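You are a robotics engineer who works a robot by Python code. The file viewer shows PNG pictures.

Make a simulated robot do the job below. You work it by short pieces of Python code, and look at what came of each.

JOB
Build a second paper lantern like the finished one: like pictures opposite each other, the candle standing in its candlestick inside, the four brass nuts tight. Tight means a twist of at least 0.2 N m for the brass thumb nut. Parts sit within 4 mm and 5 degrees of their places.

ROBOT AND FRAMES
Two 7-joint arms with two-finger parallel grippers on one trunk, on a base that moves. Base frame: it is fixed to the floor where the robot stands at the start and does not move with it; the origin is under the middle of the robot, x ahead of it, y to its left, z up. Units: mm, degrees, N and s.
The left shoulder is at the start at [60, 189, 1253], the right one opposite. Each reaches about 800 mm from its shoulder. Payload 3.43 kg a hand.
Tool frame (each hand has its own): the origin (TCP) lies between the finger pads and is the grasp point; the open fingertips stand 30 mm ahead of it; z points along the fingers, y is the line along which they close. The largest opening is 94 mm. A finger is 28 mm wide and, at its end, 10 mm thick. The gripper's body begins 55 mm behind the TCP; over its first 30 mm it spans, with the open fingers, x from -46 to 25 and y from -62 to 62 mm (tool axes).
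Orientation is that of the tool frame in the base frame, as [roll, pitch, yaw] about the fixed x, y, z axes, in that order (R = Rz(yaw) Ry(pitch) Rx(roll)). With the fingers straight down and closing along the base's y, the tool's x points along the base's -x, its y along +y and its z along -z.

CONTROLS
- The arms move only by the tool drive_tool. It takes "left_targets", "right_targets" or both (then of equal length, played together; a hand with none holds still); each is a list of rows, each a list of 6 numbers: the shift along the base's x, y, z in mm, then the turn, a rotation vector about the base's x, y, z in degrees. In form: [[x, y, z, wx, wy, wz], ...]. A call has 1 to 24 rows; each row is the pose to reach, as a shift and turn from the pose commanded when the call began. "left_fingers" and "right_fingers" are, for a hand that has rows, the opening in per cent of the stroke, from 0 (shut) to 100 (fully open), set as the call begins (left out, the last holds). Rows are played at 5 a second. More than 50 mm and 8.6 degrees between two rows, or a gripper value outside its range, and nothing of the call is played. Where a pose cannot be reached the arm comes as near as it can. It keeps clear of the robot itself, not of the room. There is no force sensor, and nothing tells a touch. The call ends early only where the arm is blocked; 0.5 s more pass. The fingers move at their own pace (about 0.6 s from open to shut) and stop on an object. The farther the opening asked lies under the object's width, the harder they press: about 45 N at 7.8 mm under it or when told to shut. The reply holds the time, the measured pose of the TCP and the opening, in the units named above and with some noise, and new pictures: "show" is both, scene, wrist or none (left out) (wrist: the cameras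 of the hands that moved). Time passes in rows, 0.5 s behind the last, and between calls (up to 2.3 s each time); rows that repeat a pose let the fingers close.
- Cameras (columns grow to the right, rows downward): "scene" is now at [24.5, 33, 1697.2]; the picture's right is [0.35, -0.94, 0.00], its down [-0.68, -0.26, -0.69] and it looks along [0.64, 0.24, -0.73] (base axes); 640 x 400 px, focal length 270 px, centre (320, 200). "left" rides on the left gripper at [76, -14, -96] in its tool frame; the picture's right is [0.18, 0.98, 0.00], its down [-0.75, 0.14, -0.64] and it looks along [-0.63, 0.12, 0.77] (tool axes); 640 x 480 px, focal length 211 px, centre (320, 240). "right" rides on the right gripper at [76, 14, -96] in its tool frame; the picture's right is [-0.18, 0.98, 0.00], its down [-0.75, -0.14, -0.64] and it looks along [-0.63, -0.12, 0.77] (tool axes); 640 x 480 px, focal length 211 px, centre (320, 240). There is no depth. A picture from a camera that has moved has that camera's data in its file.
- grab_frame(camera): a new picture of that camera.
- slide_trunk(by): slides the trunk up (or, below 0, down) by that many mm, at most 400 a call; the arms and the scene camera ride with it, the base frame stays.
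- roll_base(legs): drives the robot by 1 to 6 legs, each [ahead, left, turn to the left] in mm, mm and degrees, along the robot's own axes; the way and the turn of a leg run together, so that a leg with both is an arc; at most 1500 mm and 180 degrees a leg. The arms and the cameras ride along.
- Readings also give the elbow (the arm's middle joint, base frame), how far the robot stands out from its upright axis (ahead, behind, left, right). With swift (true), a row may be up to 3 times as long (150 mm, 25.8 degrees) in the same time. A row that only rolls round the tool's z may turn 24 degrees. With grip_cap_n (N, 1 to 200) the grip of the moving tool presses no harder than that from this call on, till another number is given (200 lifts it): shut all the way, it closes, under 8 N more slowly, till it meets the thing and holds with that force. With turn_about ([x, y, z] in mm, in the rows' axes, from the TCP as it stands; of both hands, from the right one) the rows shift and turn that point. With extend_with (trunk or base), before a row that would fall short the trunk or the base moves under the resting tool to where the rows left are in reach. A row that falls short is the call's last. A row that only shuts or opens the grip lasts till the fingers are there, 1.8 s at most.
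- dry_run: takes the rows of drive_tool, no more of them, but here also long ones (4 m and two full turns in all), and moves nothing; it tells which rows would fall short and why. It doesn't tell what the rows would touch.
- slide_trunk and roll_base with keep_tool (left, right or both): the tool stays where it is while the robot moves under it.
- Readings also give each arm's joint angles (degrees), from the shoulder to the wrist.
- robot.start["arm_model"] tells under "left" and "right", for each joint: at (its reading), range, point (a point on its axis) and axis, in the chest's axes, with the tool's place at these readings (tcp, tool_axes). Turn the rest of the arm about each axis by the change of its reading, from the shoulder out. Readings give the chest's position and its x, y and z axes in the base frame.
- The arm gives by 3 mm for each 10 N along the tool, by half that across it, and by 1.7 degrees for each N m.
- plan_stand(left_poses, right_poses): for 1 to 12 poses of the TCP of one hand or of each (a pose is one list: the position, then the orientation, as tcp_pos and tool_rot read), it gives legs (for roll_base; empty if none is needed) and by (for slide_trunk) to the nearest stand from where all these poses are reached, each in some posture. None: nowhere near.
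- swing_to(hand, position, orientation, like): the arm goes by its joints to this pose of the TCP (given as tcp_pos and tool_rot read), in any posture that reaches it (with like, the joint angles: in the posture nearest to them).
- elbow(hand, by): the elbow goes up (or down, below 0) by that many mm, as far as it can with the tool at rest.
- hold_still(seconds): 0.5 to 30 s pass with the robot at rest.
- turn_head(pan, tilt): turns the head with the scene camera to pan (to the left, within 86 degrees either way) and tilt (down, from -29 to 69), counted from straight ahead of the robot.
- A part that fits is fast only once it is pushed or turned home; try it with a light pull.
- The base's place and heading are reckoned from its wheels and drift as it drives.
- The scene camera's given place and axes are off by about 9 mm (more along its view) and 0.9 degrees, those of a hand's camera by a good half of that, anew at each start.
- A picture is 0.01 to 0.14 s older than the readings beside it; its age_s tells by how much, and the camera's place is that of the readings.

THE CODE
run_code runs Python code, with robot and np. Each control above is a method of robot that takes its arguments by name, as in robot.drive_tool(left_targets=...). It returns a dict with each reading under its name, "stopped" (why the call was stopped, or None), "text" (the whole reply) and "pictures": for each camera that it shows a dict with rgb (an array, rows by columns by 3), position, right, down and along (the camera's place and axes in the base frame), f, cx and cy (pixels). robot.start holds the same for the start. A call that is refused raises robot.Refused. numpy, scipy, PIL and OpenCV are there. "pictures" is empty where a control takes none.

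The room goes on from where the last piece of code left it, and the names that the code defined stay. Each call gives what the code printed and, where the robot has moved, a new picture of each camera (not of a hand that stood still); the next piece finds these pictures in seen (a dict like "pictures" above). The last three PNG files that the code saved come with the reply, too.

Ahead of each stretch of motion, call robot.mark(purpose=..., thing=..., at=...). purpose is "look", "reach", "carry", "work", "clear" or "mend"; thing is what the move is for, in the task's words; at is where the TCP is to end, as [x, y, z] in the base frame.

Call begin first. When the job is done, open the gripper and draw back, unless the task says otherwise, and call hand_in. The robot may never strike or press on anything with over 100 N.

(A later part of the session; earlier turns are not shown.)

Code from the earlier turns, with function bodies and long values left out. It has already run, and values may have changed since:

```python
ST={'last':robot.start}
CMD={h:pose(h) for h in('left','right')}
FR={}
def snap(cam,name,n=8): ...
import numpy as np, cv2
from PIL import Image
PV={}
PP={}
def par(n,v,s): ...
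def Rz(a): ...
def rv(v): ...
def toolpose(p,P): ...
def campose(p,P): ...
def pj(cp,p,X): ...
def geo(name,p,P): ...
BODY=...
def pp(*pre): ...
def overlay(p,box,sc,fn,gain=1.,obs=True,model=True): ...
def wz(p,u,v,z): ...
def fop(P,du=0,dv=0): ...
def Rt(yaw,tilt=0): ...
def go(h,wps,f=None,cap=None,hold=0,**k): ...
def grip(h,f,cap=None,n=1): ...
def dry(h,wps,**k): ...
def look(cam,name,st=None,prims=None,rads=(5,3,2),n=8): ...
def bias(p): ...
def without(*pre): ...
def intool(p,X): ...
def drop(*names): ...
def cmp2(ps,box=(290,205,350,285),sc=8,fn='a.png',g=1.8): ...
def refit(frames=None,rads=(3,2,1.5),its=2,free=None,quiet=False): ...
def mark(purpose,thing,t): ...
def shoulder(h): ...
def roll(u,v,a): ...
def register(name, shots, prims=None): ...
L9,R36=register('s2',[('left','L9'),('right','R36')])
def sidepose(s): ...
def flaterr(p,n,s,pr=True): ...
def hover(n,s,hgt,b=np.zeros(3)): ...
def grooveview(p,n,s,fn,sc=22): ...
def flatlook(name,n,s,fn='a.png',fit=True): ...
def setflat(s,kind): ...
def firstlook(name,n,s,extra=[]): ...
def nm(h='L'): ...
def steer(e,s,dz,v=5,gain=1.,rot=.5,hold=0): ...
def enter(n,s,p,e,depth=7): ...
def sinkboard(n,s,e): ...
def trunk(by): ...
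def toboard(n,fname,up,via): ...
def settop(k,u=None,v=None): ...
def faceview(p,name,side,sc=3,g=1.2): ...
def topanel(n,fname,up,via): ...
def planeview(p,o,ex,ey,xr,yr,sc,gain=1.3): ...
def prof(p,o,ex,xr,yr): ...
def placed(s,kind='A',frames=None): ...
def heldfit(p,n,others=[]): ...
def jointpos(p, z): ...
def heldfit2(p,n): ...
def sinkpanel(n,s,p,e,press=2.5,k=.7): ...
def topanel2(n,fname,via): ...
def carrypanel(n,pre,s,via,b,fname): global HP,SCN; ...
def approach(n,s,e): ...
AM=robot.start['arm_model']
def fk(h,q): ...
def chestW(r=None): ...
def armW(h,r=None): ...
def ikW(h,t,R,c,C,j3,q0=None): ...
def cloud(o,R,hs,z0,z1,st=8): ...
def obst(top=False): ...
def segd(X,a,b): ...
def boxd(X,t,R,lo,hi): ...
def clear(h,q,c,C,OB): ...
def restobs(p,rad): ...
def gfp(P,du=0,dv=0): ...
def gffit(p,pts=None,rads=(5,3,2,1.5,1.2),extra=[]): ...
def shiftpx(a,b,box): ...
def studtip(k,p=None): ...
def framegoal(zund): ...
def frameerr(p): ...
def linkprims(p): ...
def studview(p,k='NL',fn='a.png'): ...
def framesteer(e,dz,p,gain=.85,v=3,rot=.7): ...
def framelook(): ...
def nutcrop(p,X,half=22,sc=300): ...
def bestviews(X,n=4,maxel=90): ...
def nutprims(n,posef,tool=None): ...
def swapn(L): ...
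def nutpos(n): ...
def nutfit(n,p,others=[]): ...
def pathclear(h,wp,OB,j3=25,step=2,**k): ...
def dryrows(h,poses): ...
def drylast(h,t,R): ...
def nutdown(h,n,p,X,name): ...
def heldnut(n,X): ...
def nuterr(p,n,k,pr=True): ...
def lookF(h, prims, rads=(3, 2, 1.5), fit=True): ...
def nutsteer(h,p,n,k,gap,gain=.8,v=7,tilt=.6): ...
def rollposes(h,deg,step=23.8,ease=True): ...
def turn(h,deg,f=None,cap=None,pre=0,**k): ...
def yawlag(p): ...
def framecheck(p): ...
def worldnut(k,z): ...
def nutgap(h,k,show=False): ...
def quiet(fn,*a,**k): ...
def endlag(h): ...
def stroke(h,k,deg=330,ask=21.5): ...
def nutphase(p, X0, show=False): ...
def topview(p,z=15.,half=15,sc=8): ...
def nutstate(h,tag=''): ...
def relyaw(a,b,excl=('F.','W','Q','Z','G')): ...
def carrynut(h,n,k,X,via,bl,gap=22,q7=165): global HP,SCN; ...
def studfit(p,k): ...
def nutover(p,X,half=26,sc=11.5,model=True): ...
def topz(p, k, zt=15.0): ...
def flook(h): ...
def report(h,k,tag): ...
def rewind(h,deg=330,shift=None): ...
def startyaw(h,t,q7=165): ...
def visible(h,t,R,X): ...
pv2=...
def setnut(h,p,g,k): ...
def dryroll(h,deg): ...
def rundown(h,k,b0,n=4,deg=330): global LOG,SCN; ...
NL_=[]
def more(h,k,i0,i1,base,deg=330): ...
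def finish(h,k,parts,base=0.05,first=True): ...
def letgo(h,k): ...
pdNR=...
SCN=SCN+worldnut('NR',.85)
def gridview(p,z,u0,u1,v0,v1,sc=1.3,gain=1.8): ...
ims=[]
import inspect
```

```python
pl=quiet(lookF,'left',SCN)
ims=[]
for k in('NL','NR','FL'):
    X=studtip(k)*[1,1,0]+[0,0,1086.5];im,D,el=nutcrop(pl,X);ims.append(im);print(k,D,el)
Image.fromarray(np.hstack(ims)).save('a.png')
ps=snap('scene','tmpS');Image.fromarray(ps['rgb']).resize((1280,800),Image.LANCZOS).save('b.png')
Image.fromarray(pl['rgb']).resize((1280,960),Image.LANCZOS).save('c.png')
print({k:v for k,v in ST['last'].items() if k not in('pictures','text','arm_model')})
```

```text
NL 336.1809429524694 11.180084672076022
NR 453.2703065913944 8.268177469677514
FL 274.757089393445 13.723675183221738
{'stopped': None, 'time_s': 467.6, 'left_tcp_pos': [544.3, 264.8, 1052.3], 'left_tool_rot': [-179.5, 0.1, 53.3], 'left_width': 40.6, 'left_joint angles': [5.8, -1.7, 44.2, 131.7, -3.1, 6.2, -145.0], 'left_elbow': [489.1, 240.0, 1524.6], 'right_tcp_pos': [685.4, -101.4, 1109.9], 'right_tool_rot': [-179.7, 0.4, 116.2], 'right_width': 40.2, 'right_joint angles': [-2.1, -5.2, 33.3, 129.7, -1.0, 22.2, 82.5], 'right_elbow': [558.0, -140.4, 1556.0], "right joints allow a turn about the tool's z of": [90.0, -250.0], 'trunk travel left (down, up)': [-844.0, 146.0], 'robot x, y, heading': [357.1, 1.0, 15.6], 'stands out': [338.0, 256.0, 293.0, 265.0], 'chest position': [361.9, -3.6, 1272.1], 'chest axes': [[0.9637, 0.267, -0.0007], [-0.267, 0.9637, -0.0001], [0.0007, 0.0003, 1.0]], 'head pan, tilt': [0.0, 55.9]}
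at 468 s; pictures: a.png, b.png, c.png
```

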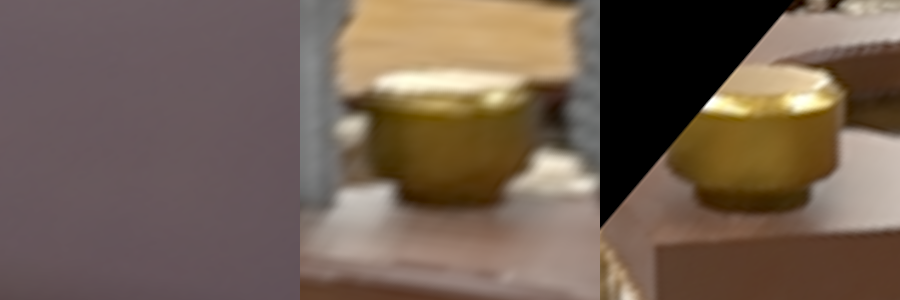

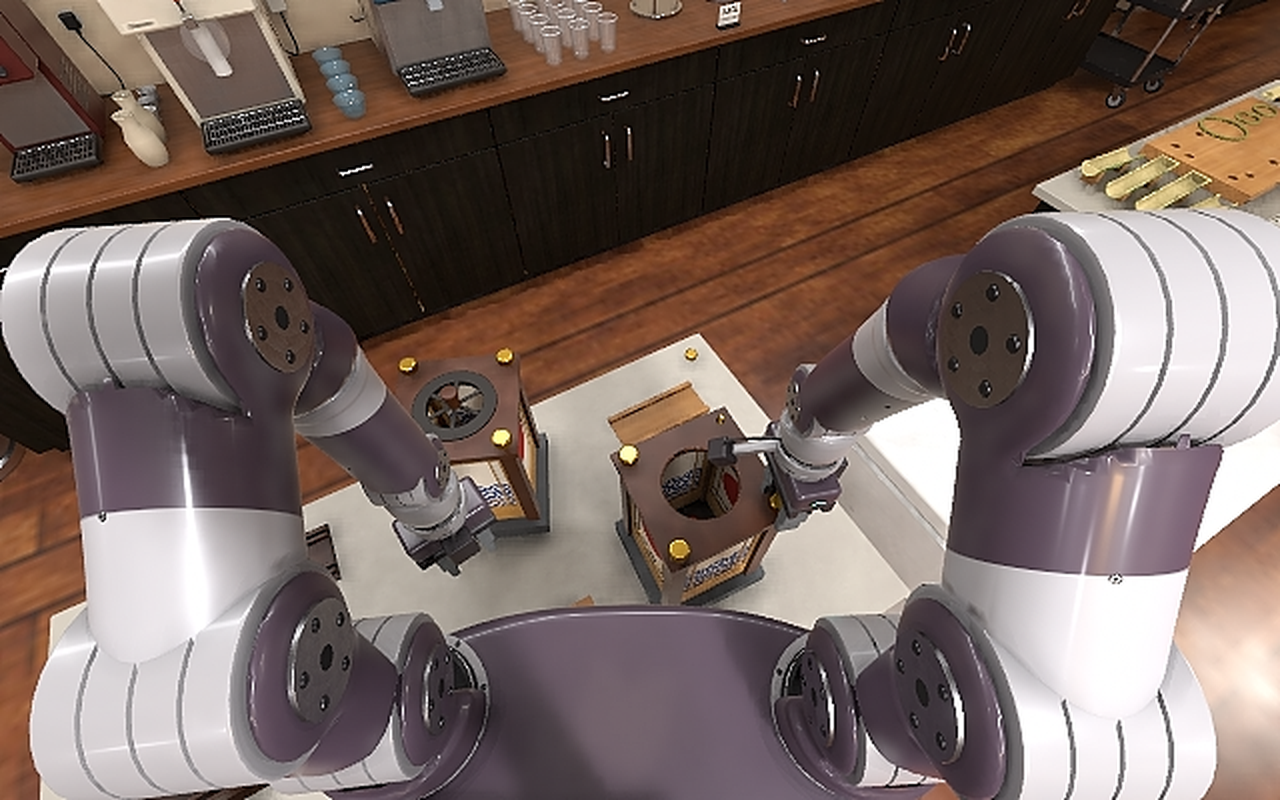

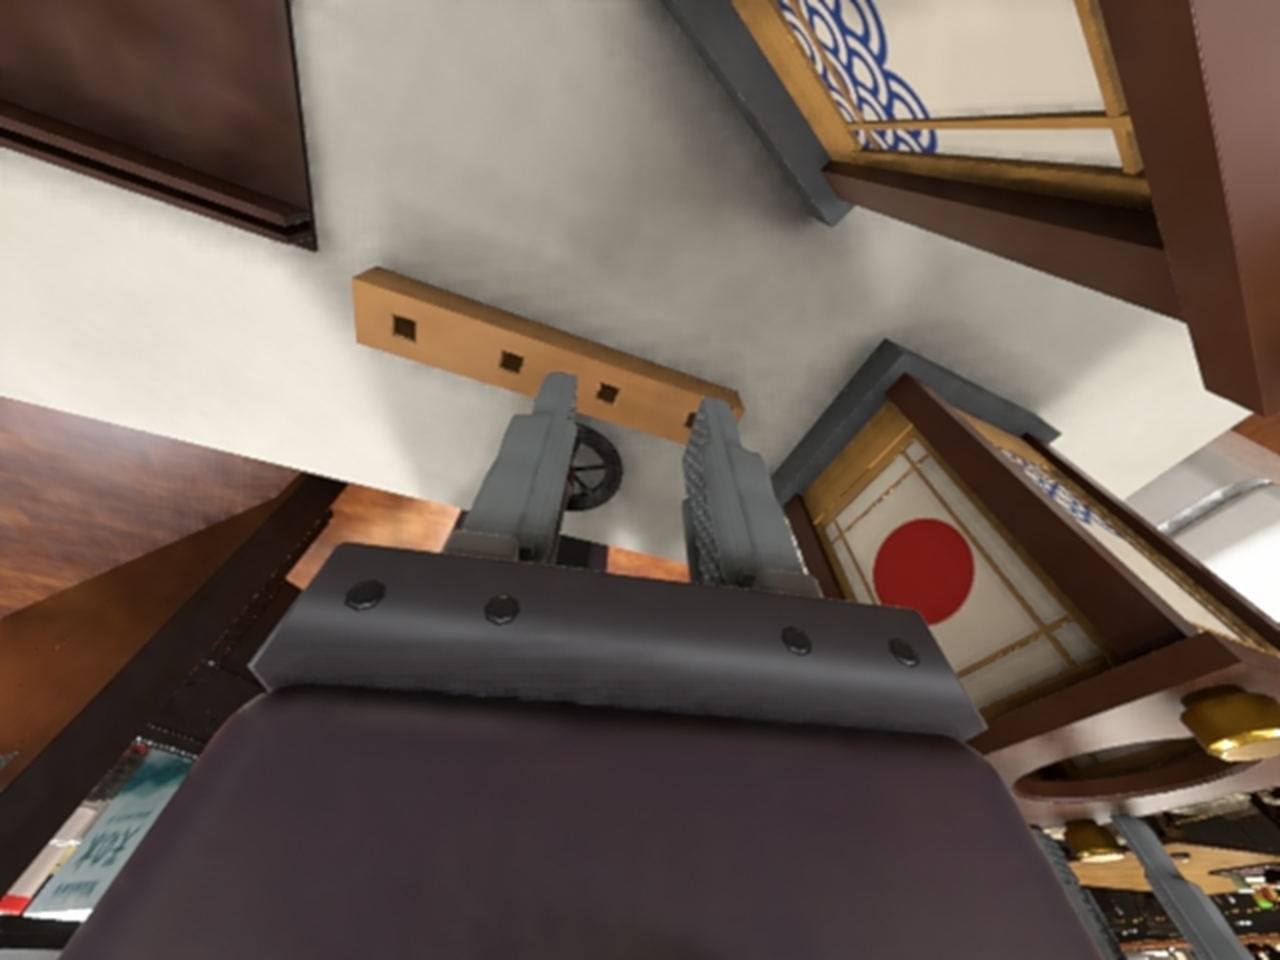

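```python
c,R=CMD['right']
go('right',[(c+[0,0,58],R,30)])
mark('reach','brass thumb nut',[835,-732,830])
r=roll(162,-388,14)
ps=register('s4',[('left',nm()),('right',nm())])
print(chestW()[0],ST['last']['right_joint angles'],ST['last']['left_joint angles'])
Image.fromarray(np.hstack([overlay(p,(0,0,640,480),1.25,None,1.3) for p in ps])).save('a.png')
```

```text
t=468.9 right W [ 412.5 -557.  1168.2] -cmd [ 1.   5.2 -1.2] [-0.13  0.43 -0.07] w 40.2 q [-2.2, -11.7, 25.5, 130.5, -0.7, 35.8, 82.1] chest z 1272.1
leg [ -74.1 -151.2   43.7]
stopped None robot (array([ 164.35442697, -392.62972038]), np.float64(14.072720724584808)) 471.4
{'L206': (990, 0.22), 'L207': (827, 0.16)}
s4.u=-1.83(0.44)  s4.v=-1.32(0.49)  s4.a=0.23(0.05)
robot (array([ 162.7860427 , -394.47371343]), np.float64(14.629397217216843)) shoulders [ 173. -196.] [ 269. -562.]
[ 165.4667986  -392.90733294 1271.3       ] [-2.2, -11.7, 25.5, 130.5, -0.7, 35.8, 82.1] [5.8, -1.7, 44.2, 131.7, -3.0, 6.2, -145.0]
at 471 s; pictures: scene, right, left, a.png
```

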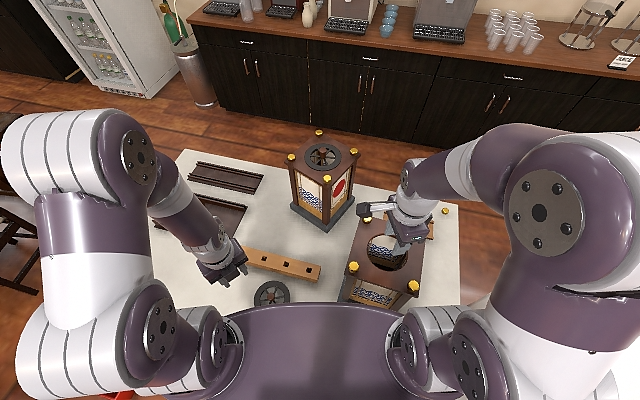

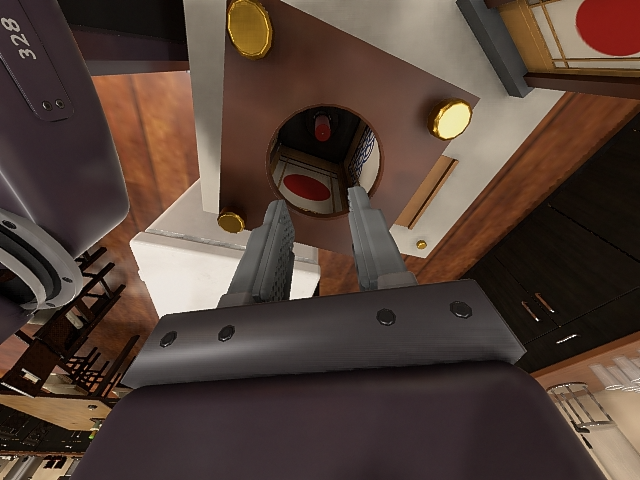

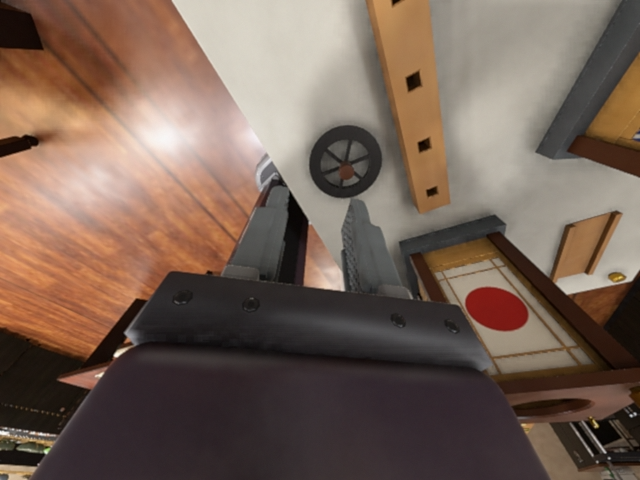

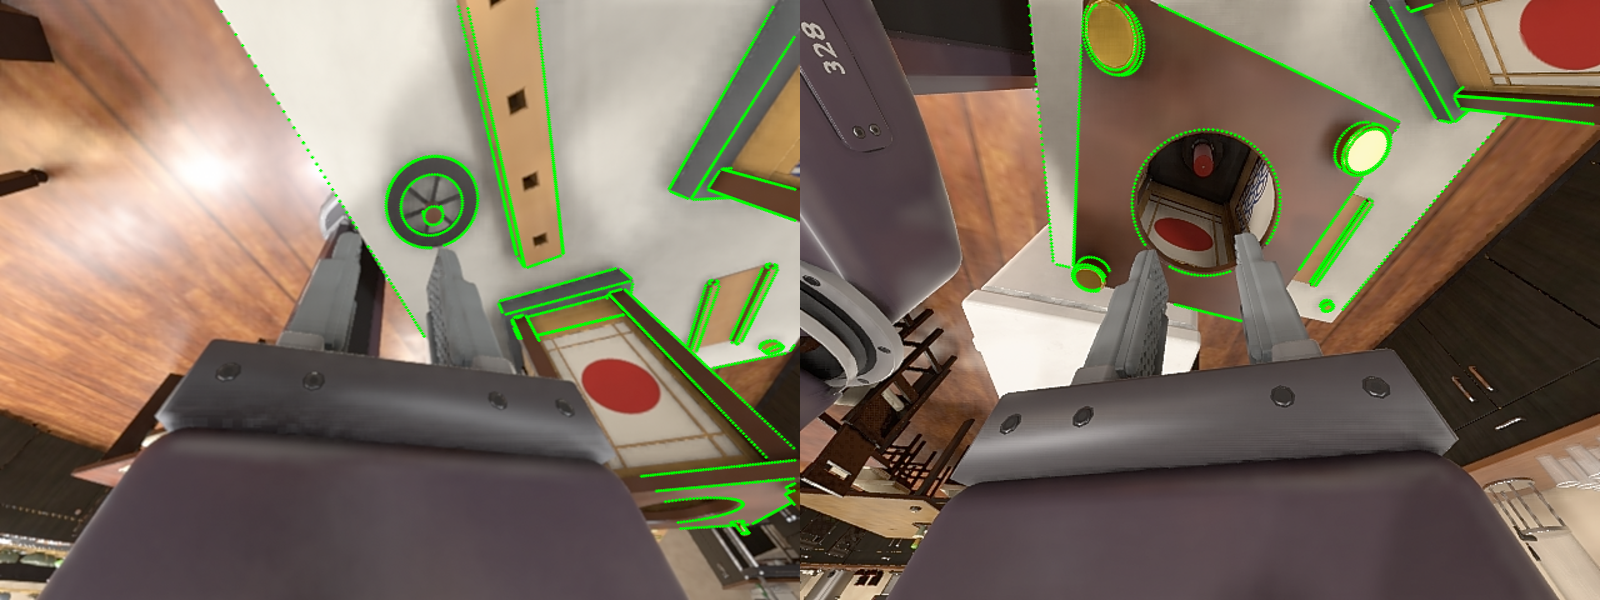

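```python
OB=obst(True)
def Rl(yaw,tau): return Rt(yaw)@rv(np.array([0,tau,0.]))
print(Rl(148,20).round(3))
sh=shoulder('right');N=nutpos('N2');print(N,np.hypot(*(N[:2]-sh)),startyaw('right',N))
c,C=chestW()
def pickpose(N,yaw,tau,xo=-3,gap=2.6):
    R=Rl(yaw,tau);s,co=np.sin(np.radians(tau)),np.cos(np.radians(tau));H=14*s+30*co+gap
    z=(H-10.4+xo*s)/co;return N+[0,0,10.4]-R@[xo,0,z],R,z
for tau in(16,18,20,22,25):
  for q7 in (165,):
    t,R,z=pickpose(N,startyaw('right',N,q7),tau)
    q0=np.array([-20,40,30,30,0,30,-q7]);q,er=ikW('right',t,R,c,C,25,q0)
    P,_,_=fk('right',q)
    print(tau,q7,t.round(1),round(z,1),q.round(),round(er,1),'wrist dist',np.linalg.norm(P[5]-P[1]).round(),clear('right',q,c,C,OB)['own'])
print(AM['right']['range']);print(CMD['right'],np.degrees(np.arctan2(-CMD['right'][1][1,0],-CMD['right'][1][0,0])))
```

```text
[[ 0.797 -0.53   0.29 ]
 [-0.498 -0.848 -0.181]
 [ 0.342  0.    -0.94 ]]
[ 844.81829601 -734.76258781  801.37793536] 601.5280084789532 148.32835378789568
16 165 [ 841.4 -732.7  836.7] 25.0 [  29.  107.    2.   13.   -7.   44. -159.] 0.2 wrist dist 591.0 {'fore': 71, 'upper': 20, 'wrist': 203, 'body': 232, 'cam': 300}
18 165 [ 840.6 -732.1  836.8] 25.4 [  29.  101.   14.    7.   -8.   41. -158.] 0.1 wrist dist 586.0 {'fore': 65, 'upper': 18, 'wrist': 196, 'body': 228, 'cam': 294}
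20 165 [ 839.7 -731.6  837. ] 25.7 [  29.   98.   22.    3.   -9.   39. -157.] 0.0 wrist dist 580.0 {'fore': 59, 'upper': 16, 'wrist': 188, 'body': 224, 'cam': 289}
22 165 [ 838.9 -731.1  837. ] 26.0 [  29.   91.   25.   12.  -12.   31. -153.] 0.0 wrist dist 574.0 {'fore': 66, 'upper': 31, 'wrist': 180, 'body': 220, 'cam': 283}
25 165 [ 837.6 -730.3  837.1] 26.5 [  28.   87.   25.   23.  -20.   22. -145.] 0.0 wrist dist 566.0 {'fore': 72, 'upper': 46, 'wrist': 169, 'body': 215, 'cam': 275}
[[-129.0, 129.0], [-18.0, 155.0], [-26.0, 95.0], [2.0, 147.0], [-164.0, 164.0], [-115.0, 55.0], [-172.0, 172.0]]
(array([ 484.95368372, -496.73750783, 1169.14253249]), array([[-4.23312269e-01,  9.05983782e-01,  3.31484267e-04],
       [ 9.05953448e-01,  4.23301036e-01, -8.03633792e-03],
       [-7.42110946e-03, -3.10157112e-03, -9.99967653e-01]])) -64.95538058611231
at 471 s; pictures: none, as the robot has not moved
```

```python
dirN=np.degrees(np.arctan2(*(N[:2]-sh)[::-1]))
for off in(165,150,135):
  for tau in(22,25,28):
    t,R,z=pickpose(N,dirN-off,tau);row=[]
    for j3 in(0,15,35):
        q,er=ikW('right',t,R,c,C,j3,np.array([20,80,j3,30,0,30,off]));P,_,_=fk('right',q);d=clear('right',q,c,C,OB)['own']
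        row.append((q.round().astype(int).tolist(),round(er,1),d['upper'],d['fore']))
    print(off,tau,np.linalg.norm(P[5]-P[1]).round(),row)
P,_,_=fk('right',ST['last']['right_joint angles']);print((c+P@C.T).round())
t,R,z=pickpose(N,dirN-150,25)
print(drylast('right',t,R))
```

```text
165 22 574.0 [([33, 96, 0, 42, 17, 22, 148], np.float64(0.0), 79, 107), ([33, 91, 15, 28, 15, 26, 150], np.float64(0.0), 67, 98), ([33, 94, 28, 2, 11, 36, 155], np.float64(0.0), 35, 74)]
165 25 566.0 [([34, 94, 0, 48, 28, 16, 137], np.float64(0.0), 87, 109), ([34, 89, 15, 35, 24, 19, 141], np.float64(0.0), 77, 102), ([34, 89, 35, 2, 15, 31, 151], np.float64(0.0), 40, 72)]
165 28 559.0 [([34, 93, 0, 52, 47, 12, 118], np.float64(0.0), 91, 110), ([34, 87, 15, 40, 39, 14, 126], np.float64(0.0), 83, 103), ([34, 84, 35, 15, 24, 21, 141], np.float64(0.0), 58, 82)]
150 22 583.0 [([36, 99, 0, 34, 24, 31, 126], np.float64(0.0), 74, 110), ([36, 97, 15, 15, 21, 37, 130], np.float64(0.0), 55, 96), ([36, 100, 18, 5, 19, 41, 133], np.float64(0.1), 42, 85)]
150 25 576.0 [([36, 97, 0, 40, 34, 26, 116], np.float64(0.0), 85, 115), ([36, 93, 15, 26, 30, 29, 121], np.float64(0.0), 73, 106), ([36, 96, 26, 2, 23, 38, 129], np.float64(0.0), 45, 84)]
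150 28 570.0 [([37, 96, 0, 45, 46, 23, 104], np.float64(0.0), 92, 118), ([37, 91, 15, 32, 41, 25, 109], np.float64(0.0), 82, 110), ([37, 92, 31, 2, 29, 34, 123], np.float64(0.0), 49, 85)]
135 22 594.0 [([37, 114, -12, 19, 24, 46, 114], np.float64(1.9), 51, 100), ([37, 113, -11, 19, 24, 46, 114], np.float64(1.9), 51, 100), ([37, 113, -9, 18, 24, 46, 114], np.float64(2.0), 51, 100)]
135 25 591.0 [([38, 107, 0, 16, 29, 44, 109], np.float64(0.0), 57, 104), ([38, 108, 1, 13, 28, 45, 110], np.float64(0.1), 54, 101), ([38, 108, 2, 13, 28, 45, 110], np.float64(0.3), 54, 101)]
135 28 588.0 [([39, 103, 0, 27, 37, 38, 99], np.float64(0.0), 75, 116), ([39, 104, 10, 9, 33, 44, 106], np.float64(0.0), 56, 101), ([39, 104, 10, 8, 33, 44, 106], np.float64(0.2), 56, 101)]
[[ 270. -562. 1172.]
 [ 270. -562. 1272.]
 [ 239. -572. 1427.]
 [ 308. -551. 1573.]
 [ 383. -529. 1523.]
 [ 486. -498. 1374.]
 [ 486. -499. 1304.]
 [ 486. -500. 1169.]]
every row is in reach
at 471 s; pictures: scene
```

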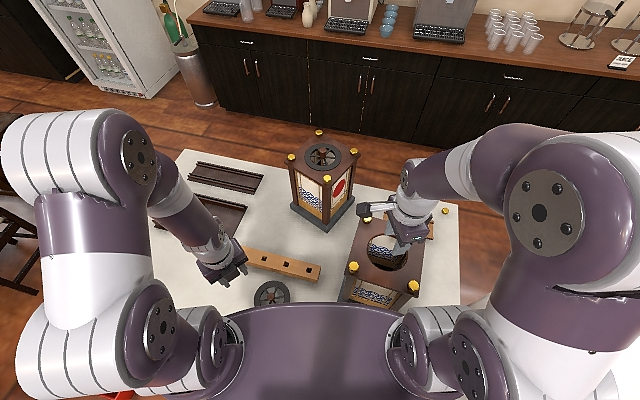

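```python
YN=dirN-158;TAU=25
tN,RN,zN=pickpose(N,YN,TAU)
wp=[(np.array([640,-610,1150.]),Rl(-115,8)),(np.array([800,-712,1000.]),Rl(-160,22)),(tN+[0,0,42],RN,25)]
r=dry('right',wp,blend=70);print(r['text'][:200]);o1=pathclear('right',wp,OB,j3=33,blend=70);o2=pathclear('right',wp,OB,j3=10,blend=70)
assert r['text'].startswith('every') and min(o1.values())>25 and min(o2.values())>25
mark('reach','brass thumb nut',tN)
go('right',wp,blend=70)
p=look('right',nm(),rads=(6,4,3,2,1.5));drop(p['name']);X=nutfit('N2',p)
c,C=chestW();print(clear('right',ST['last']['right_joint angles'],c,C,OB))
_=overlay(p,(0,0,640,330),2.2,'a.png',1.2)
```

```text
every row is in reach
every row is in reach
{'own.fore': 126, 'own.upper': 110, 'own.wrist': 120, 'own.body': 88, 'own.cam': 141, 'own.finger': 26, 'model.fore': 325, 'model.upper': 336, 'model.wrist': 269, 'model.body': 229, 'model.cam': 224, 'model.finger': 213} [ 35.  72.  33.  30.  27.  25. 130.]
{'own.fore': 143, 'own.upper': 131, 'own.wrist': 120, 'own.body': 88, 'own.cam': 141, 'own.finger': 26, 'model.fore': 325, 'model.upper': 340, 'model.wrist': 269, 'model.body': 229, 'model.cam': 224, 'model.finger': 213} [ 35.  80.  10.  52.  35.  20. 121.]
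t=475.9 right W [ 837.1 -736.9  877. ] -cmd [ 0.8 -1.4 -2.1] [-0.03  0.3  -0.1 ] w 40.2 q [35.1, 82.3, 10.7, 47.0, 31.9, 20.3, 125.8] chest z 1272.0
L208 {'L208': (330, 0.29)} [np.float64(-1.24), np.float64(0.07), np.float64(-0.53), np.float64(0.02), np.float64(0.09), np.float64(-0.06)]
N2.u=845.62(0.21)  N2.v=-734.96(0.33)
nut foot in tool [-23.14  -0.44  73.02] bias [-0.04 -0.72 -1.69] [-0.02  0.38 -0.07]
{'own': {'fore': 136, 'upper': 120, 'wrist': 193, 'body': 199, 'cam': 280}, 'model': {'fore': 326, 'upper': 337, 'wrist': 318, 'body': 300, 'cam': 354}}
at 476 s; pictures: scene, right, a.png
```

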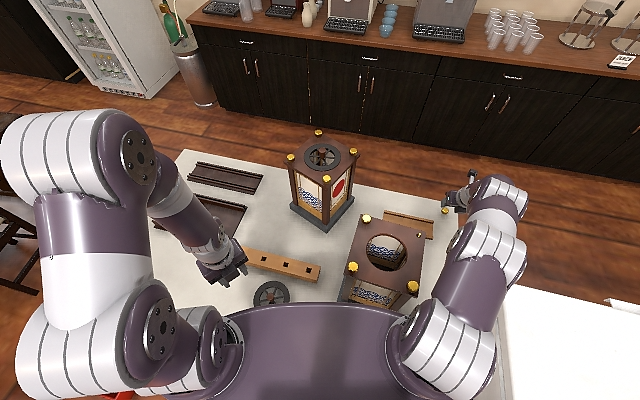

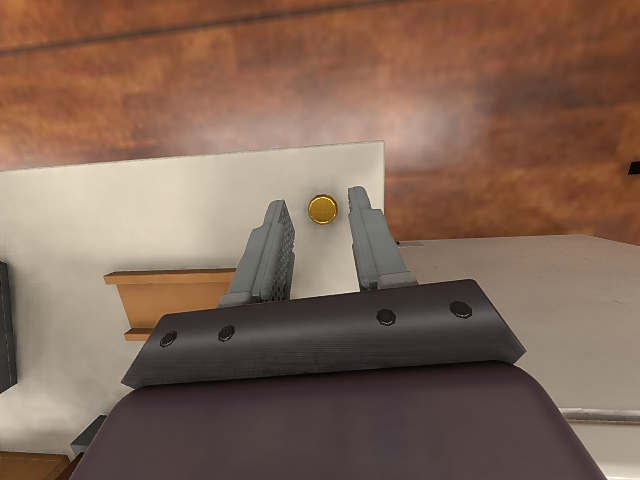

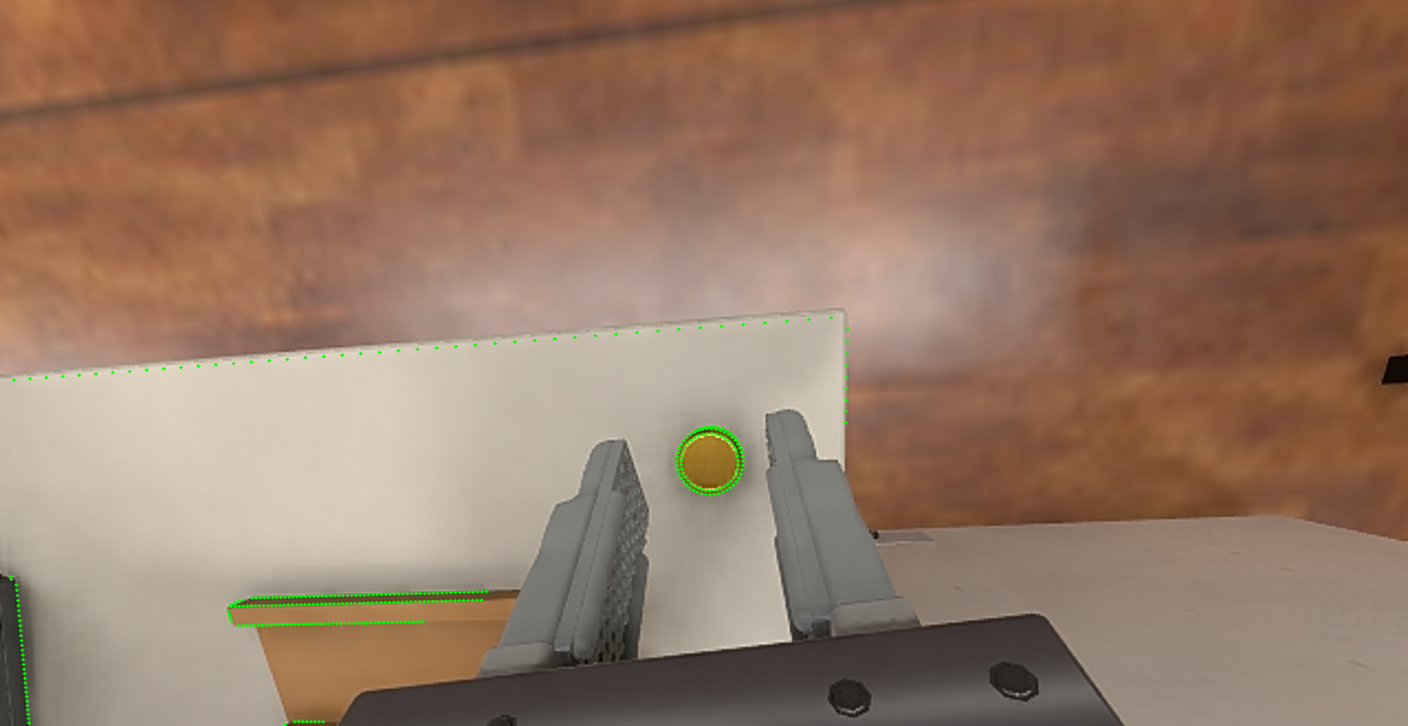

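```python
c,R=CMD['right'];t,Rr=toolpose(p,PV);b,br=bias(p)
R2=rv(-br*[.8,.8,0])@R
tN,RN,zN=pickpose(nutpos('N2'),YN,TAU,xo=-2.5,gap=2.4);d=tN-t;print(d)
wp=[(c+d+[0,0,12],R2,25),(c+d,R2,8)]
print(dry('right',wp,v=25,blend=4)['text'][:100])
go('right',wp,v=25,blend=4,f=34)
p2=look('right',nm(),rads=(3,2,1.5));drop(p2['name']);X=nutfit('N2',p2,[p])
t,Rr=toolpose(p2,PV);print('head centre in tool',intool(p2,nutpos('N2')+[0,0,10.4]),'up in tool',Rr[2].round(4),'lowest finger corner',(t+Rr@[-14,0,30])[2]-801.4)
c,C=chestW();print(clear('right',ST['last']['right_joint angles'],c,C,OB))
_=overlay(p2,(240,130,400,260),7,'a.png',1.2)
```

```text
[  0.38518228   0.47801828 -40.51319025]
every row is in reach
every row is in reach
t=477.8 right W [ 837.8 -737.3  836.9] -cmd [ 1.  -2.2 -1.7] [ 0.09  0.12 -0.16] w 34.1 q [35.1, 92.4, 7.2, 39.2, 31.4, 21.1, 126.5] chest z 1272.0
L209 {'L209': (283, 0.31)} [np.float64(-0.05), np.float64(0.25), np.float64(-0.22), np.float64(-0.03), np.float64(-0.0), np.float64(-0.01)]
N2.u=845.63(0.11)  N2.v=-735.04(0.12)
nut foot in tool [-7.21  0.25 36.26] bias [-0.03 -0.53 -1.31] [ 0.02  0.1  -0.17]
head centre in tool [-2.78  0.25 26.85] up in tool [ 4.259e-01 -4.000e-04 -9.048e-01] lowest finger corner 2.751890965266284
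{'own': {'fore': 112, 'upper': 85, 'wrist': 192, 'body': 199, 'cam': 279}, 'model': {'fore': 323, 'upper': 325, 'wrist': 318, 'body': 300, 'cam': 354}}
at 478 s; pictures: scene, right, a.png
```

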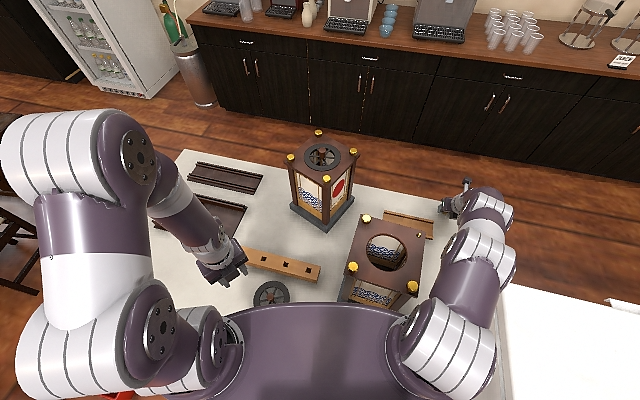

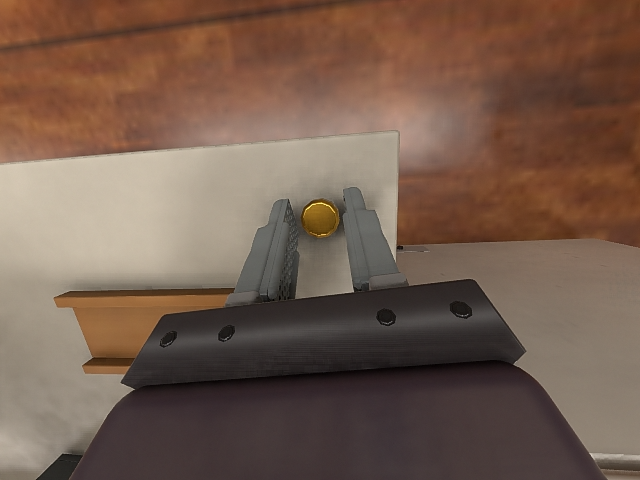

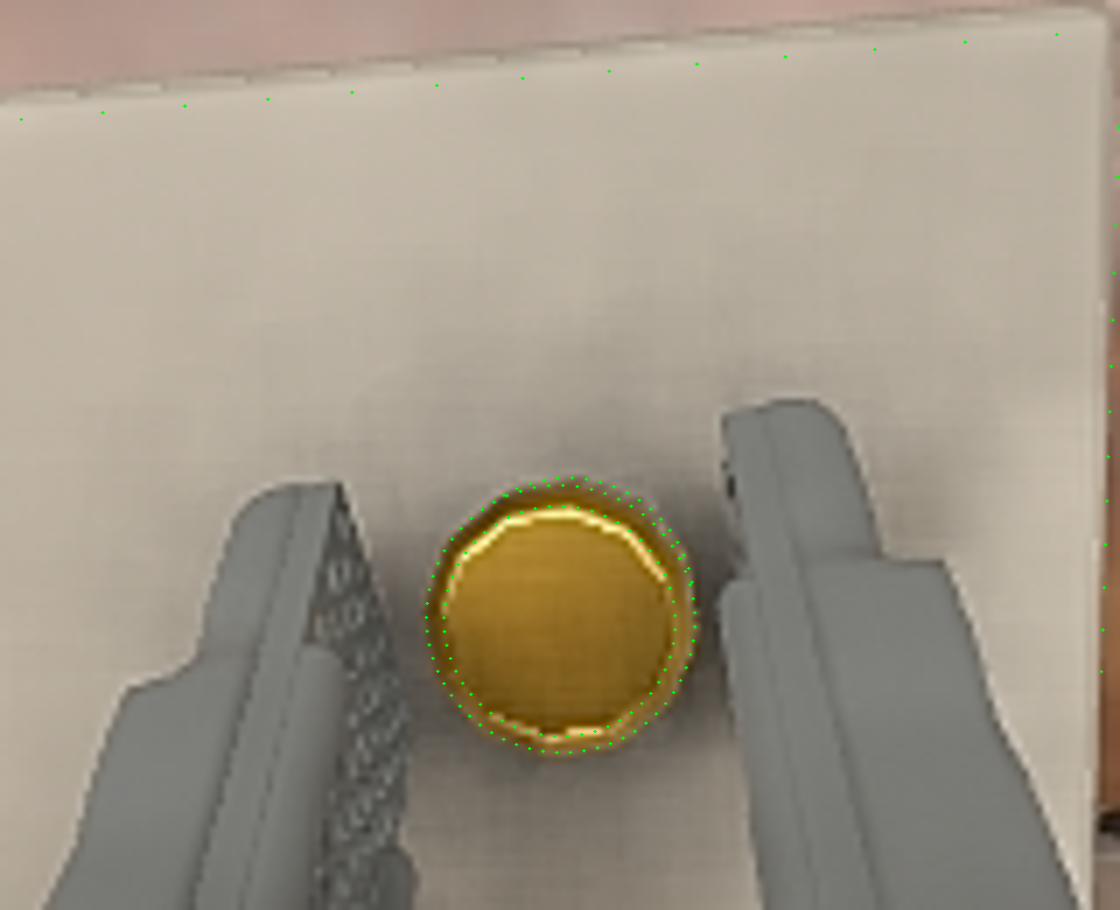

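```python
t,Rr=toolpose(p2,PV);UP=Rr[2].copy();UP[1]=0;UP/=np.linalg.norm(UP)
RG=np.stack([np.cross([0,-1.,0],UP),[0,-1.,0],UP],1);print(np.linalg.det(RG),RG.round(3))
g='GN2';par(g+'.x',X[0],.6);par(g+'.y',0,.1);par(g+'.z',X[2],.6)
HP=nutprims(g,lambda P:(np.array([P['GN2.x'],P['GN2.y'],P['GN2.z']]),RG),tool=1)
TAU2=np.degrees(np.arctan2(UP[0],-UP[2]));s=studtip('FR');dirS=np.degrees(np.arctan2(*(s[:2]-sh)[::-1]));YS=dirS-158;RS=Rl(YS,TAU2)
bl=np.array([.3,-.3,-1.]);tp=s+[0,0,22]-RS@[X[0],0,X[2]]-bl;c,R=CMD['right'];print(s,TAU2,YS,tp)
wp=[(c+[0,0,25],R,14),(np.array([800,-712,1000.]),Rl(-172,TAU2)),(np.array([670,-630,1180.]),Rl(-166,TAU2)),(tp+[0,0,22],RS),(tp,RS,14)]
r=dry('right',wp,blend=45);o=pathclear('right',wp,OB,j3=15,blend=45)
assert r['text'].startswith('every') and min(o.values())>8
SCN=without('N2.')
grip('right',0,n=2);G=lookF('right',SCN+HP,rads=(2,1.5));refit([G],rads=(2,1.5),free=lambda m:m in(g+'.x',g+'.y'),quiet=True);pp(g)
assert 23<ST['last']['right_width']<26.5
mark('carry','brass thumb nut',tp-[0,0,25.3]);go('right',wp,blend=45)
p=lookF('right',SCN+HP,rads=(4,3,2));print(bias(p))
def tilterr(p,pr=True):
    t,R=toolpose(p,PV);f=t+R@np.array([PV[g+'.x'],PV[g+'.y'],PV[g+'.z']])-studtip('FR');u=R@UP
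    if pr: print('nut foot - stud tip',f.round(2),'nut lean',np.degrees(u[:2]).round(2))
    return f,u
tilterr(p)
cmp2([G,p],(290,185,350,255),8,'a.png',1.5);_=overlay(p,(60,0,580,320),2.6,'b.png',1.5)
```

```text
0.9999999999999999 [[ 0.905  0.     0.426]
 [ 0.    -1.     0.   ]
 [ 0.426  0.    -0.905]]
[ 553.32573592 -569.04942155 1087.91364049] 25.207504664403462 -159.37947883906202 [ 544.67753382 -571.89071733 1146.79137011]
every row is in reach
{'own.fore': 115, 'own.upper': 93, 'own.wrist': 104, 'own.body': 85, 'own.cam': 132, 'own.finger': 14, 'model.fore': 322, 'model.upper': 326, 'model.wrist': 293, 'model.body': 259, 'model.cam': 298, 'model.finger': 240} [ 26.  -0.  15. 146. 100.  13.  51.]
t=478.6 right W [ 837.7 -737.1  837.2] -cmd [ 0.9 -2.  -1.4] [ 0.08  0.22 -0.26] w 24.8 q [35.1, 92.3, 7.2, 39.3, 31.3, 21.2, 126.7] chest z 1272.0
L210 {'L210': (277, 0.29)} [np.float64(-0.15), np.float64(-0.01), np.float64(-0.15), np.float64(-0.01), np.float64(0.0), np.float64(0.01)]
GN2.x=-7.11(0.12)  GN2.y=0.02(0.09)  GN2.z=36.26(0.00)
t=483.2 right W [ 545.8 -573.3 1144.6] -cmd [ 1.2 -1.4 -2.2] [ 0.03 -0.09  0.11] w 24.8 q [26.6, -18.9, 41.7, 129.6, 66.9, 14.6, 83.4] chest z 1271.9
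L211 {'L211': (1287, 0.21)} [np.float64(-0.89), np.float64(0.05), np.float64(0.89), np.float64(-0.02), np.float64(-0.0), np.float64(-0.03)]
(array([-0.38084694, -0.88552571, -0.62726829]), array([-0.01557672, -0.13647086,  0.02553678]))
nut foot - stud tip [-0.5  -0.58 22.44] nut lean [-0.14  0.02]
at 483 s; pictures: scene, right, a.png, b.png
```

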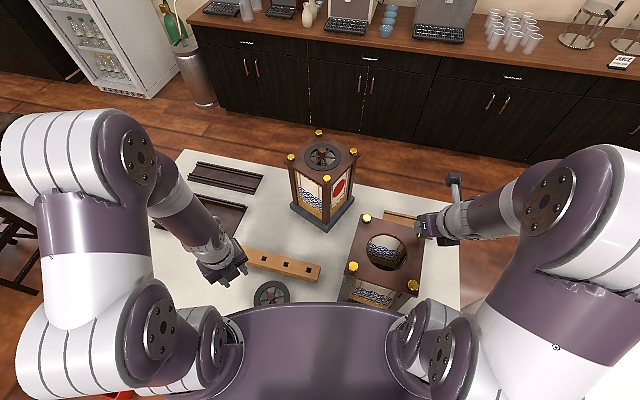

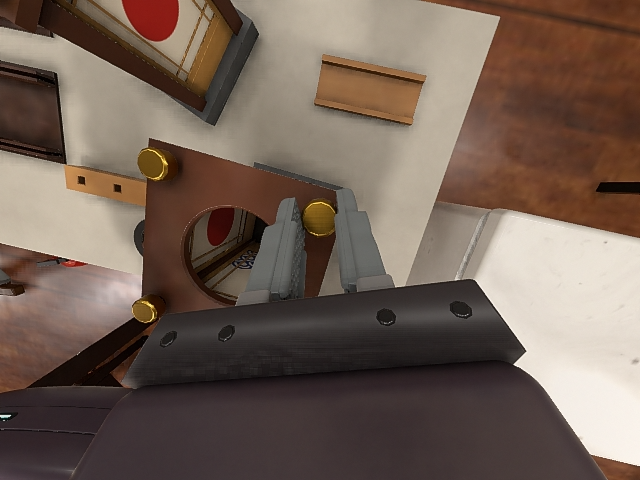

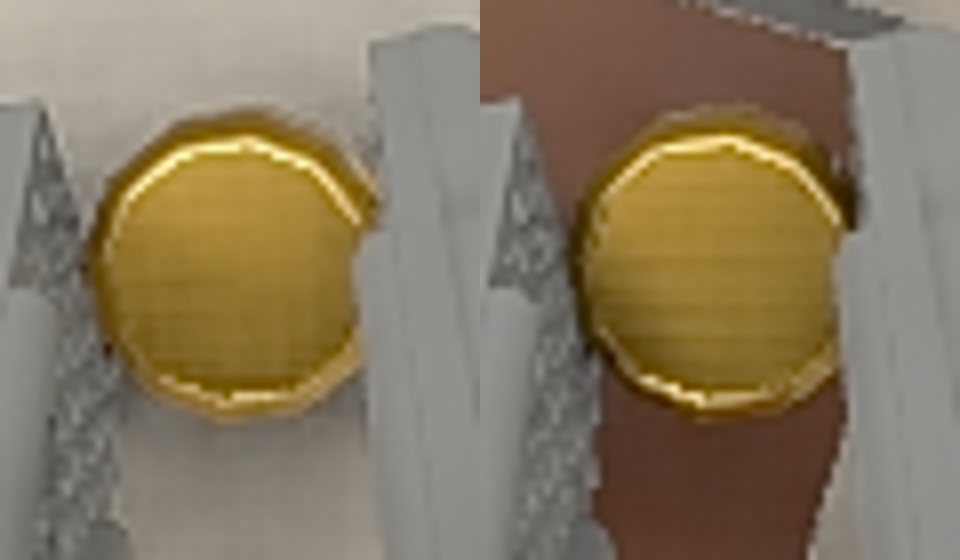

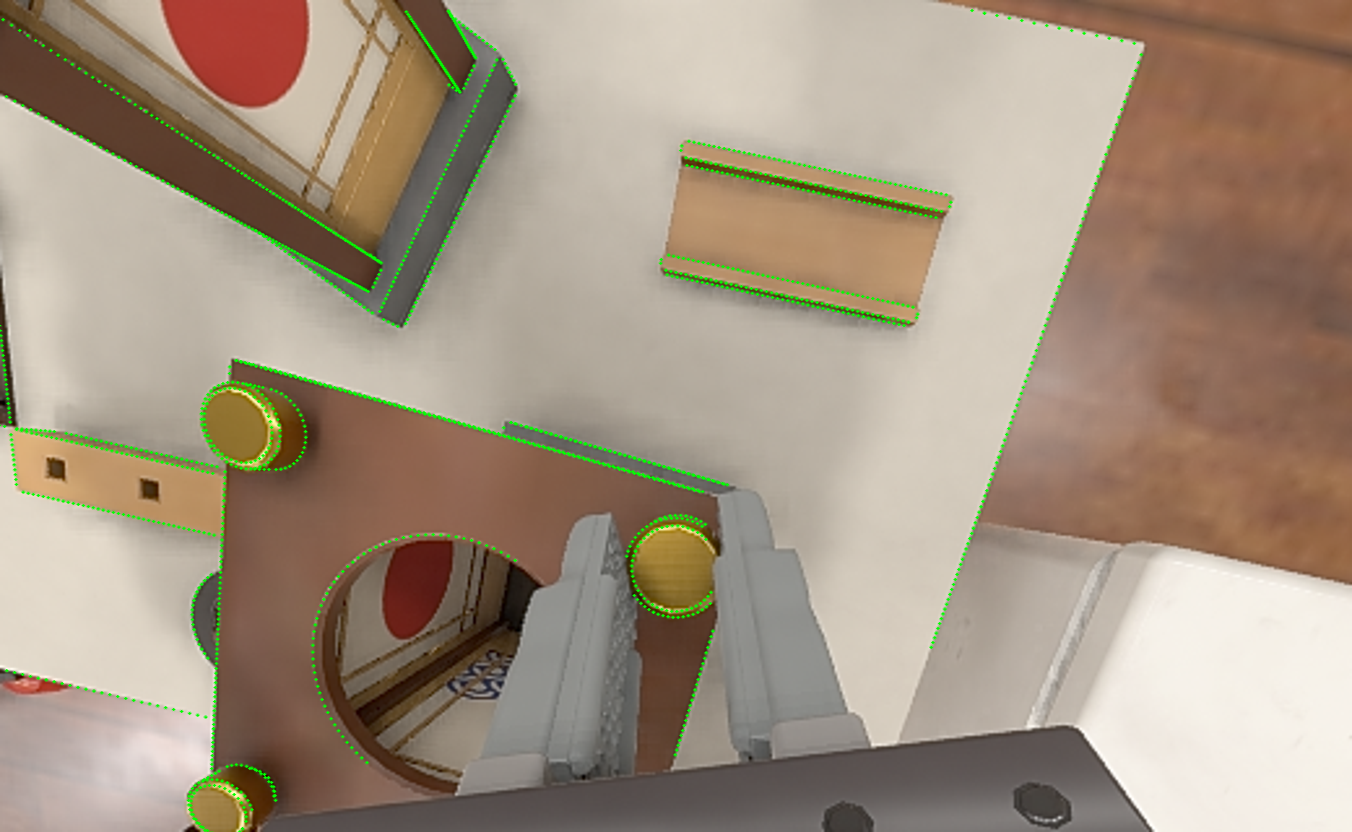

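```python
o,Rf=fop(PV,70,-70);print('hole',o+Rf[:,2]*PV['F.h'],'stud',studtip('FR'));pp('QFR','F.');print(geo('QFR.stud',L9,PV))
names=[n for n in FR if n.startswith('L') and n[1:].isdigit() and int(n[1:])>=150]
cand=[]
for n in names:
    q=FR[n]
    try:
        cp=campose(q,PV)
    except Exception as e: continue
    uv,dz=pj(cp,q,studtip('FR')[None]);uv=uv[0]
    if dz[0]>0 and 15<uv[0]<625 and 15<uv[1]<465 and cv2.pointPolygonTest(BODY[q['cam']].astype(np.float32),(float(uv[0]),float(uv[1])),True)<-10: cand.append((n,q['cam'],uv.round(),round(float(np.linalg.norm(cp[0]-studtip('FR'))))))
print(cand)
```

```text
hole [ 553.34791738 -568.45590218 1078.75331318] stud [ 553.32573592 -569.04942155 1087.91364049]
F.u=488.99(0.27)  F.v=-493.25(0.35)  F.a=-4.44(0.18)  F.s=87.95(0.08)  F.z=265.69(0.23)  F.h=11.60(0.22)  F.r=51.73(0.11)  F.k=5.51(0.13)  F.tu=-0.03(0.07)  F.tv=0.04(0.07)  F.p=69.94(0.13)  QFR.du=0.06(0.16)  QFR.dv=-0.09(0.17)  QFR.a=0.20(0.48)  QFR.tu=0.10(0.09)  QFR.tv=0.00(0.06)  QFR.z=0.77(0.27)  F.kc=5.51(0.09)  F.rc=51.73(0.12)  F.kb=3.60(0.00)
(array([ 553.28718903, -569.04969465, 1066.30935811]), array([[ 9.96854123e-01,  7.92380823e-02,  1.78422173e-03],
       [-7.92382309e-02,  9.96855708e-01,  1.26410200e-05],
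       [-1.77760997e-03, -1.53979827e-04,  9.99998408e-01]]), array([ 2.95      ,  2.95      , 21.60431677]))
[('L171', 'left', array([565.,  81.]), 175), ('L173', 'left', array([581.,  84.]), 169), ('L175', 'left', array([582.,  81.]), 168), ('L177', 'left', array([582.,  81.]), 169), ('L180', 'left', array([ 91., 183.]), 195), ('L182', 'left', array([577.,  88.]), 170), ('L183', 'left', array([579.,  84.]), 170), ('L188', 'right', array([98., 30.]), 182), ('L189', 'right', array([71., 25.]), 168), ('L190', 'right', array([67., 24.]), 168), ('L191', 'right', array([53., 21.]), 163), ('L192', 'right', array([52., 20.]), 164), ('L202', 'right', array([589., 116.]), 174), ('L203', 'right', array([594., 111.]), 173), ('L206', 'left', array([596., 427.]), 539), ('L207', 'right', array([362., 253.]), 243), ('L211', 'right', array([323., 211.]), 175)]
at 483 s; pictures: none, as the robot has not moved
```

```python
ims=[]
for n in('L183','L192','L202','L203'):
    q=FR[n];o,Rf=fop(PV,70,-70);o=o+Rf[:,2]*PV['F.h']
    im=planeview(q,o,Rf[:,0],Rf[:,1],(-24,24),(-24,24),8,gain=1.5).copy()
    cp=campose(q,PV);s=studtip('FR')
    for zz,col in((s[2],(0,255,0)),(o[2],(0,255,255))):
        th=np.radians(np.arange(0,360,20));Q=np.c_[s[0]+2.95*np.cos(th),s[1]+2.95*np.sin(th),np.full(len(th),zz)]
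        Q=cp[0]+(Q-cp[0])*((o[2]-cp[0][2])/(Q[:,2:]-cp[0][2]));d=(Q-o)@Rf
        for x,y in d[:,:2]: cv2.circle(im,(int((x+24)*8),int((24-y)*8)),1,col,-1)
    th=np.radians(np.arange(0,360,15))
    for x,y in zip(5.5*np.cos(th),5.5*np.sin(th)): cv2.circle(im,(int((x+24)*8),int((24-y)*8)),1,(255,0,255),-1)
    cv2.line(im,(int(41.95*8),0),(int(41.95*8),384),(255,255,255),1);cv2.line(im,(0,int(41.95*8)),(384,int(41.95*8)),(255,255,255),1)
    ims.append(im[:384,:384])
Image.fromarray(np.hstack(ims)).save('a.png')
```

```text
at 483 s; pictures: a.png
```

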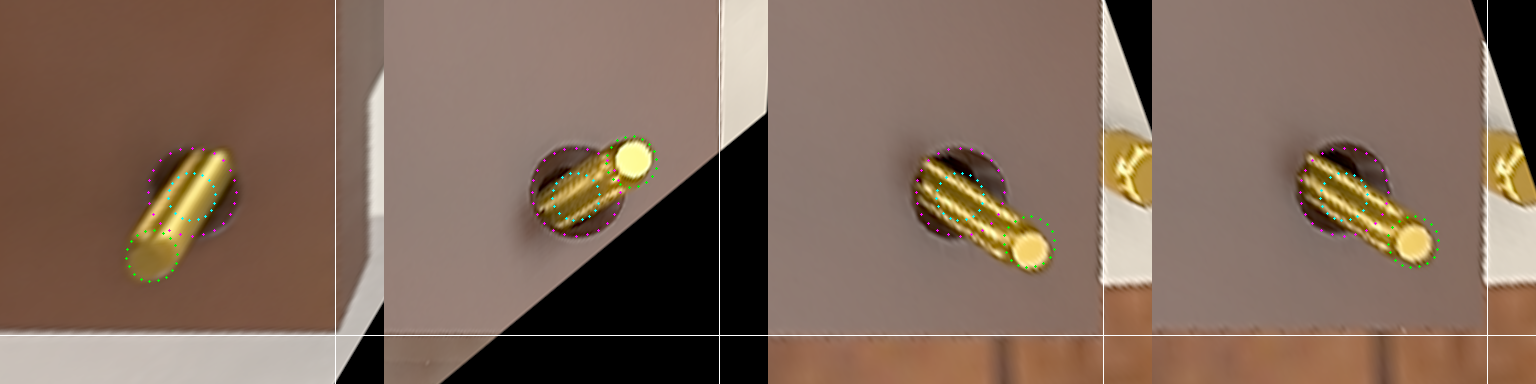

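```python
def tiltsteer(p,gap,gain=.8,v=7):
    f,u=tilterr(p,False);c,R=CMD['right'];c2=c-gain*np.r_[f[:2],0];dz=gap-f[2];kk=min(abs(dz)*.4,max(f[2]*.4,.4))
    go('right',[(c2+[0,0,-kk],R,min(v,4)),(c2+[0,0,dz],R,v)],blend=min(kk,1.5),acc=4)
def lookN():
    p=lookF('right',SCN+HP)
    for q in('F.u','F.v'): PP[q]=(PV[q],.3)
    PP['F.a']=(PV['F.a'],.15);refit([p],rads=(2,1.5),free=lambda m:m in('F.u','F.v','F.a',g+'.x',g+'.y') or m.startswith(p['name']+'.'),quiet=True)
    o,Rf=fop(PV,70,-70);print('frame',[round(PV[q],2) for q in('F.u','F.v','F.a')],'stud-hole',(studtip('FR')-o)[:2].round(2),'held',round(PV[g+'.x'],2),round(PV[g+'.y'],2),'bias',bias(p)[0].round(2));return p
tiltsteer(p,2.4)
p=lookN();b0=bias(p)[0];f,u=tilterr(p)
_=overlay(p,(200,130,400,300),6,'b.png',1.5)
```

```text
t=484.6 right W [ 545.2 -573.4 1125.9] -cmd [ 0.1 -2.  -0.9] [ 0.03 -0.09  0.11] w 24.8 q [26.6, -18.9, 48.0, 126.6, 79.3, 13.7, 70.6] chest z 1271.9
L212 {'L212': (1264, 0.22)} [np.float64(-0.09), np.float64(-0.04), np.float64(0.68), np.float64(-0.05), np.float64(0.0), np.float64(-0.07)]
frame [np.float64(489.2), np.float64(-493.65), np.float64(-4.59)] stud-hole [-0.05 -0.02] held -6.9 0.01 bias [ 0.45 -1.9  -0.01]
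nut foot - stud tip [ 0.89 -1.03  3.1 ] nut lean [-0.12 -0.02]
at 485 s; pictures: scene, right, b.png
```

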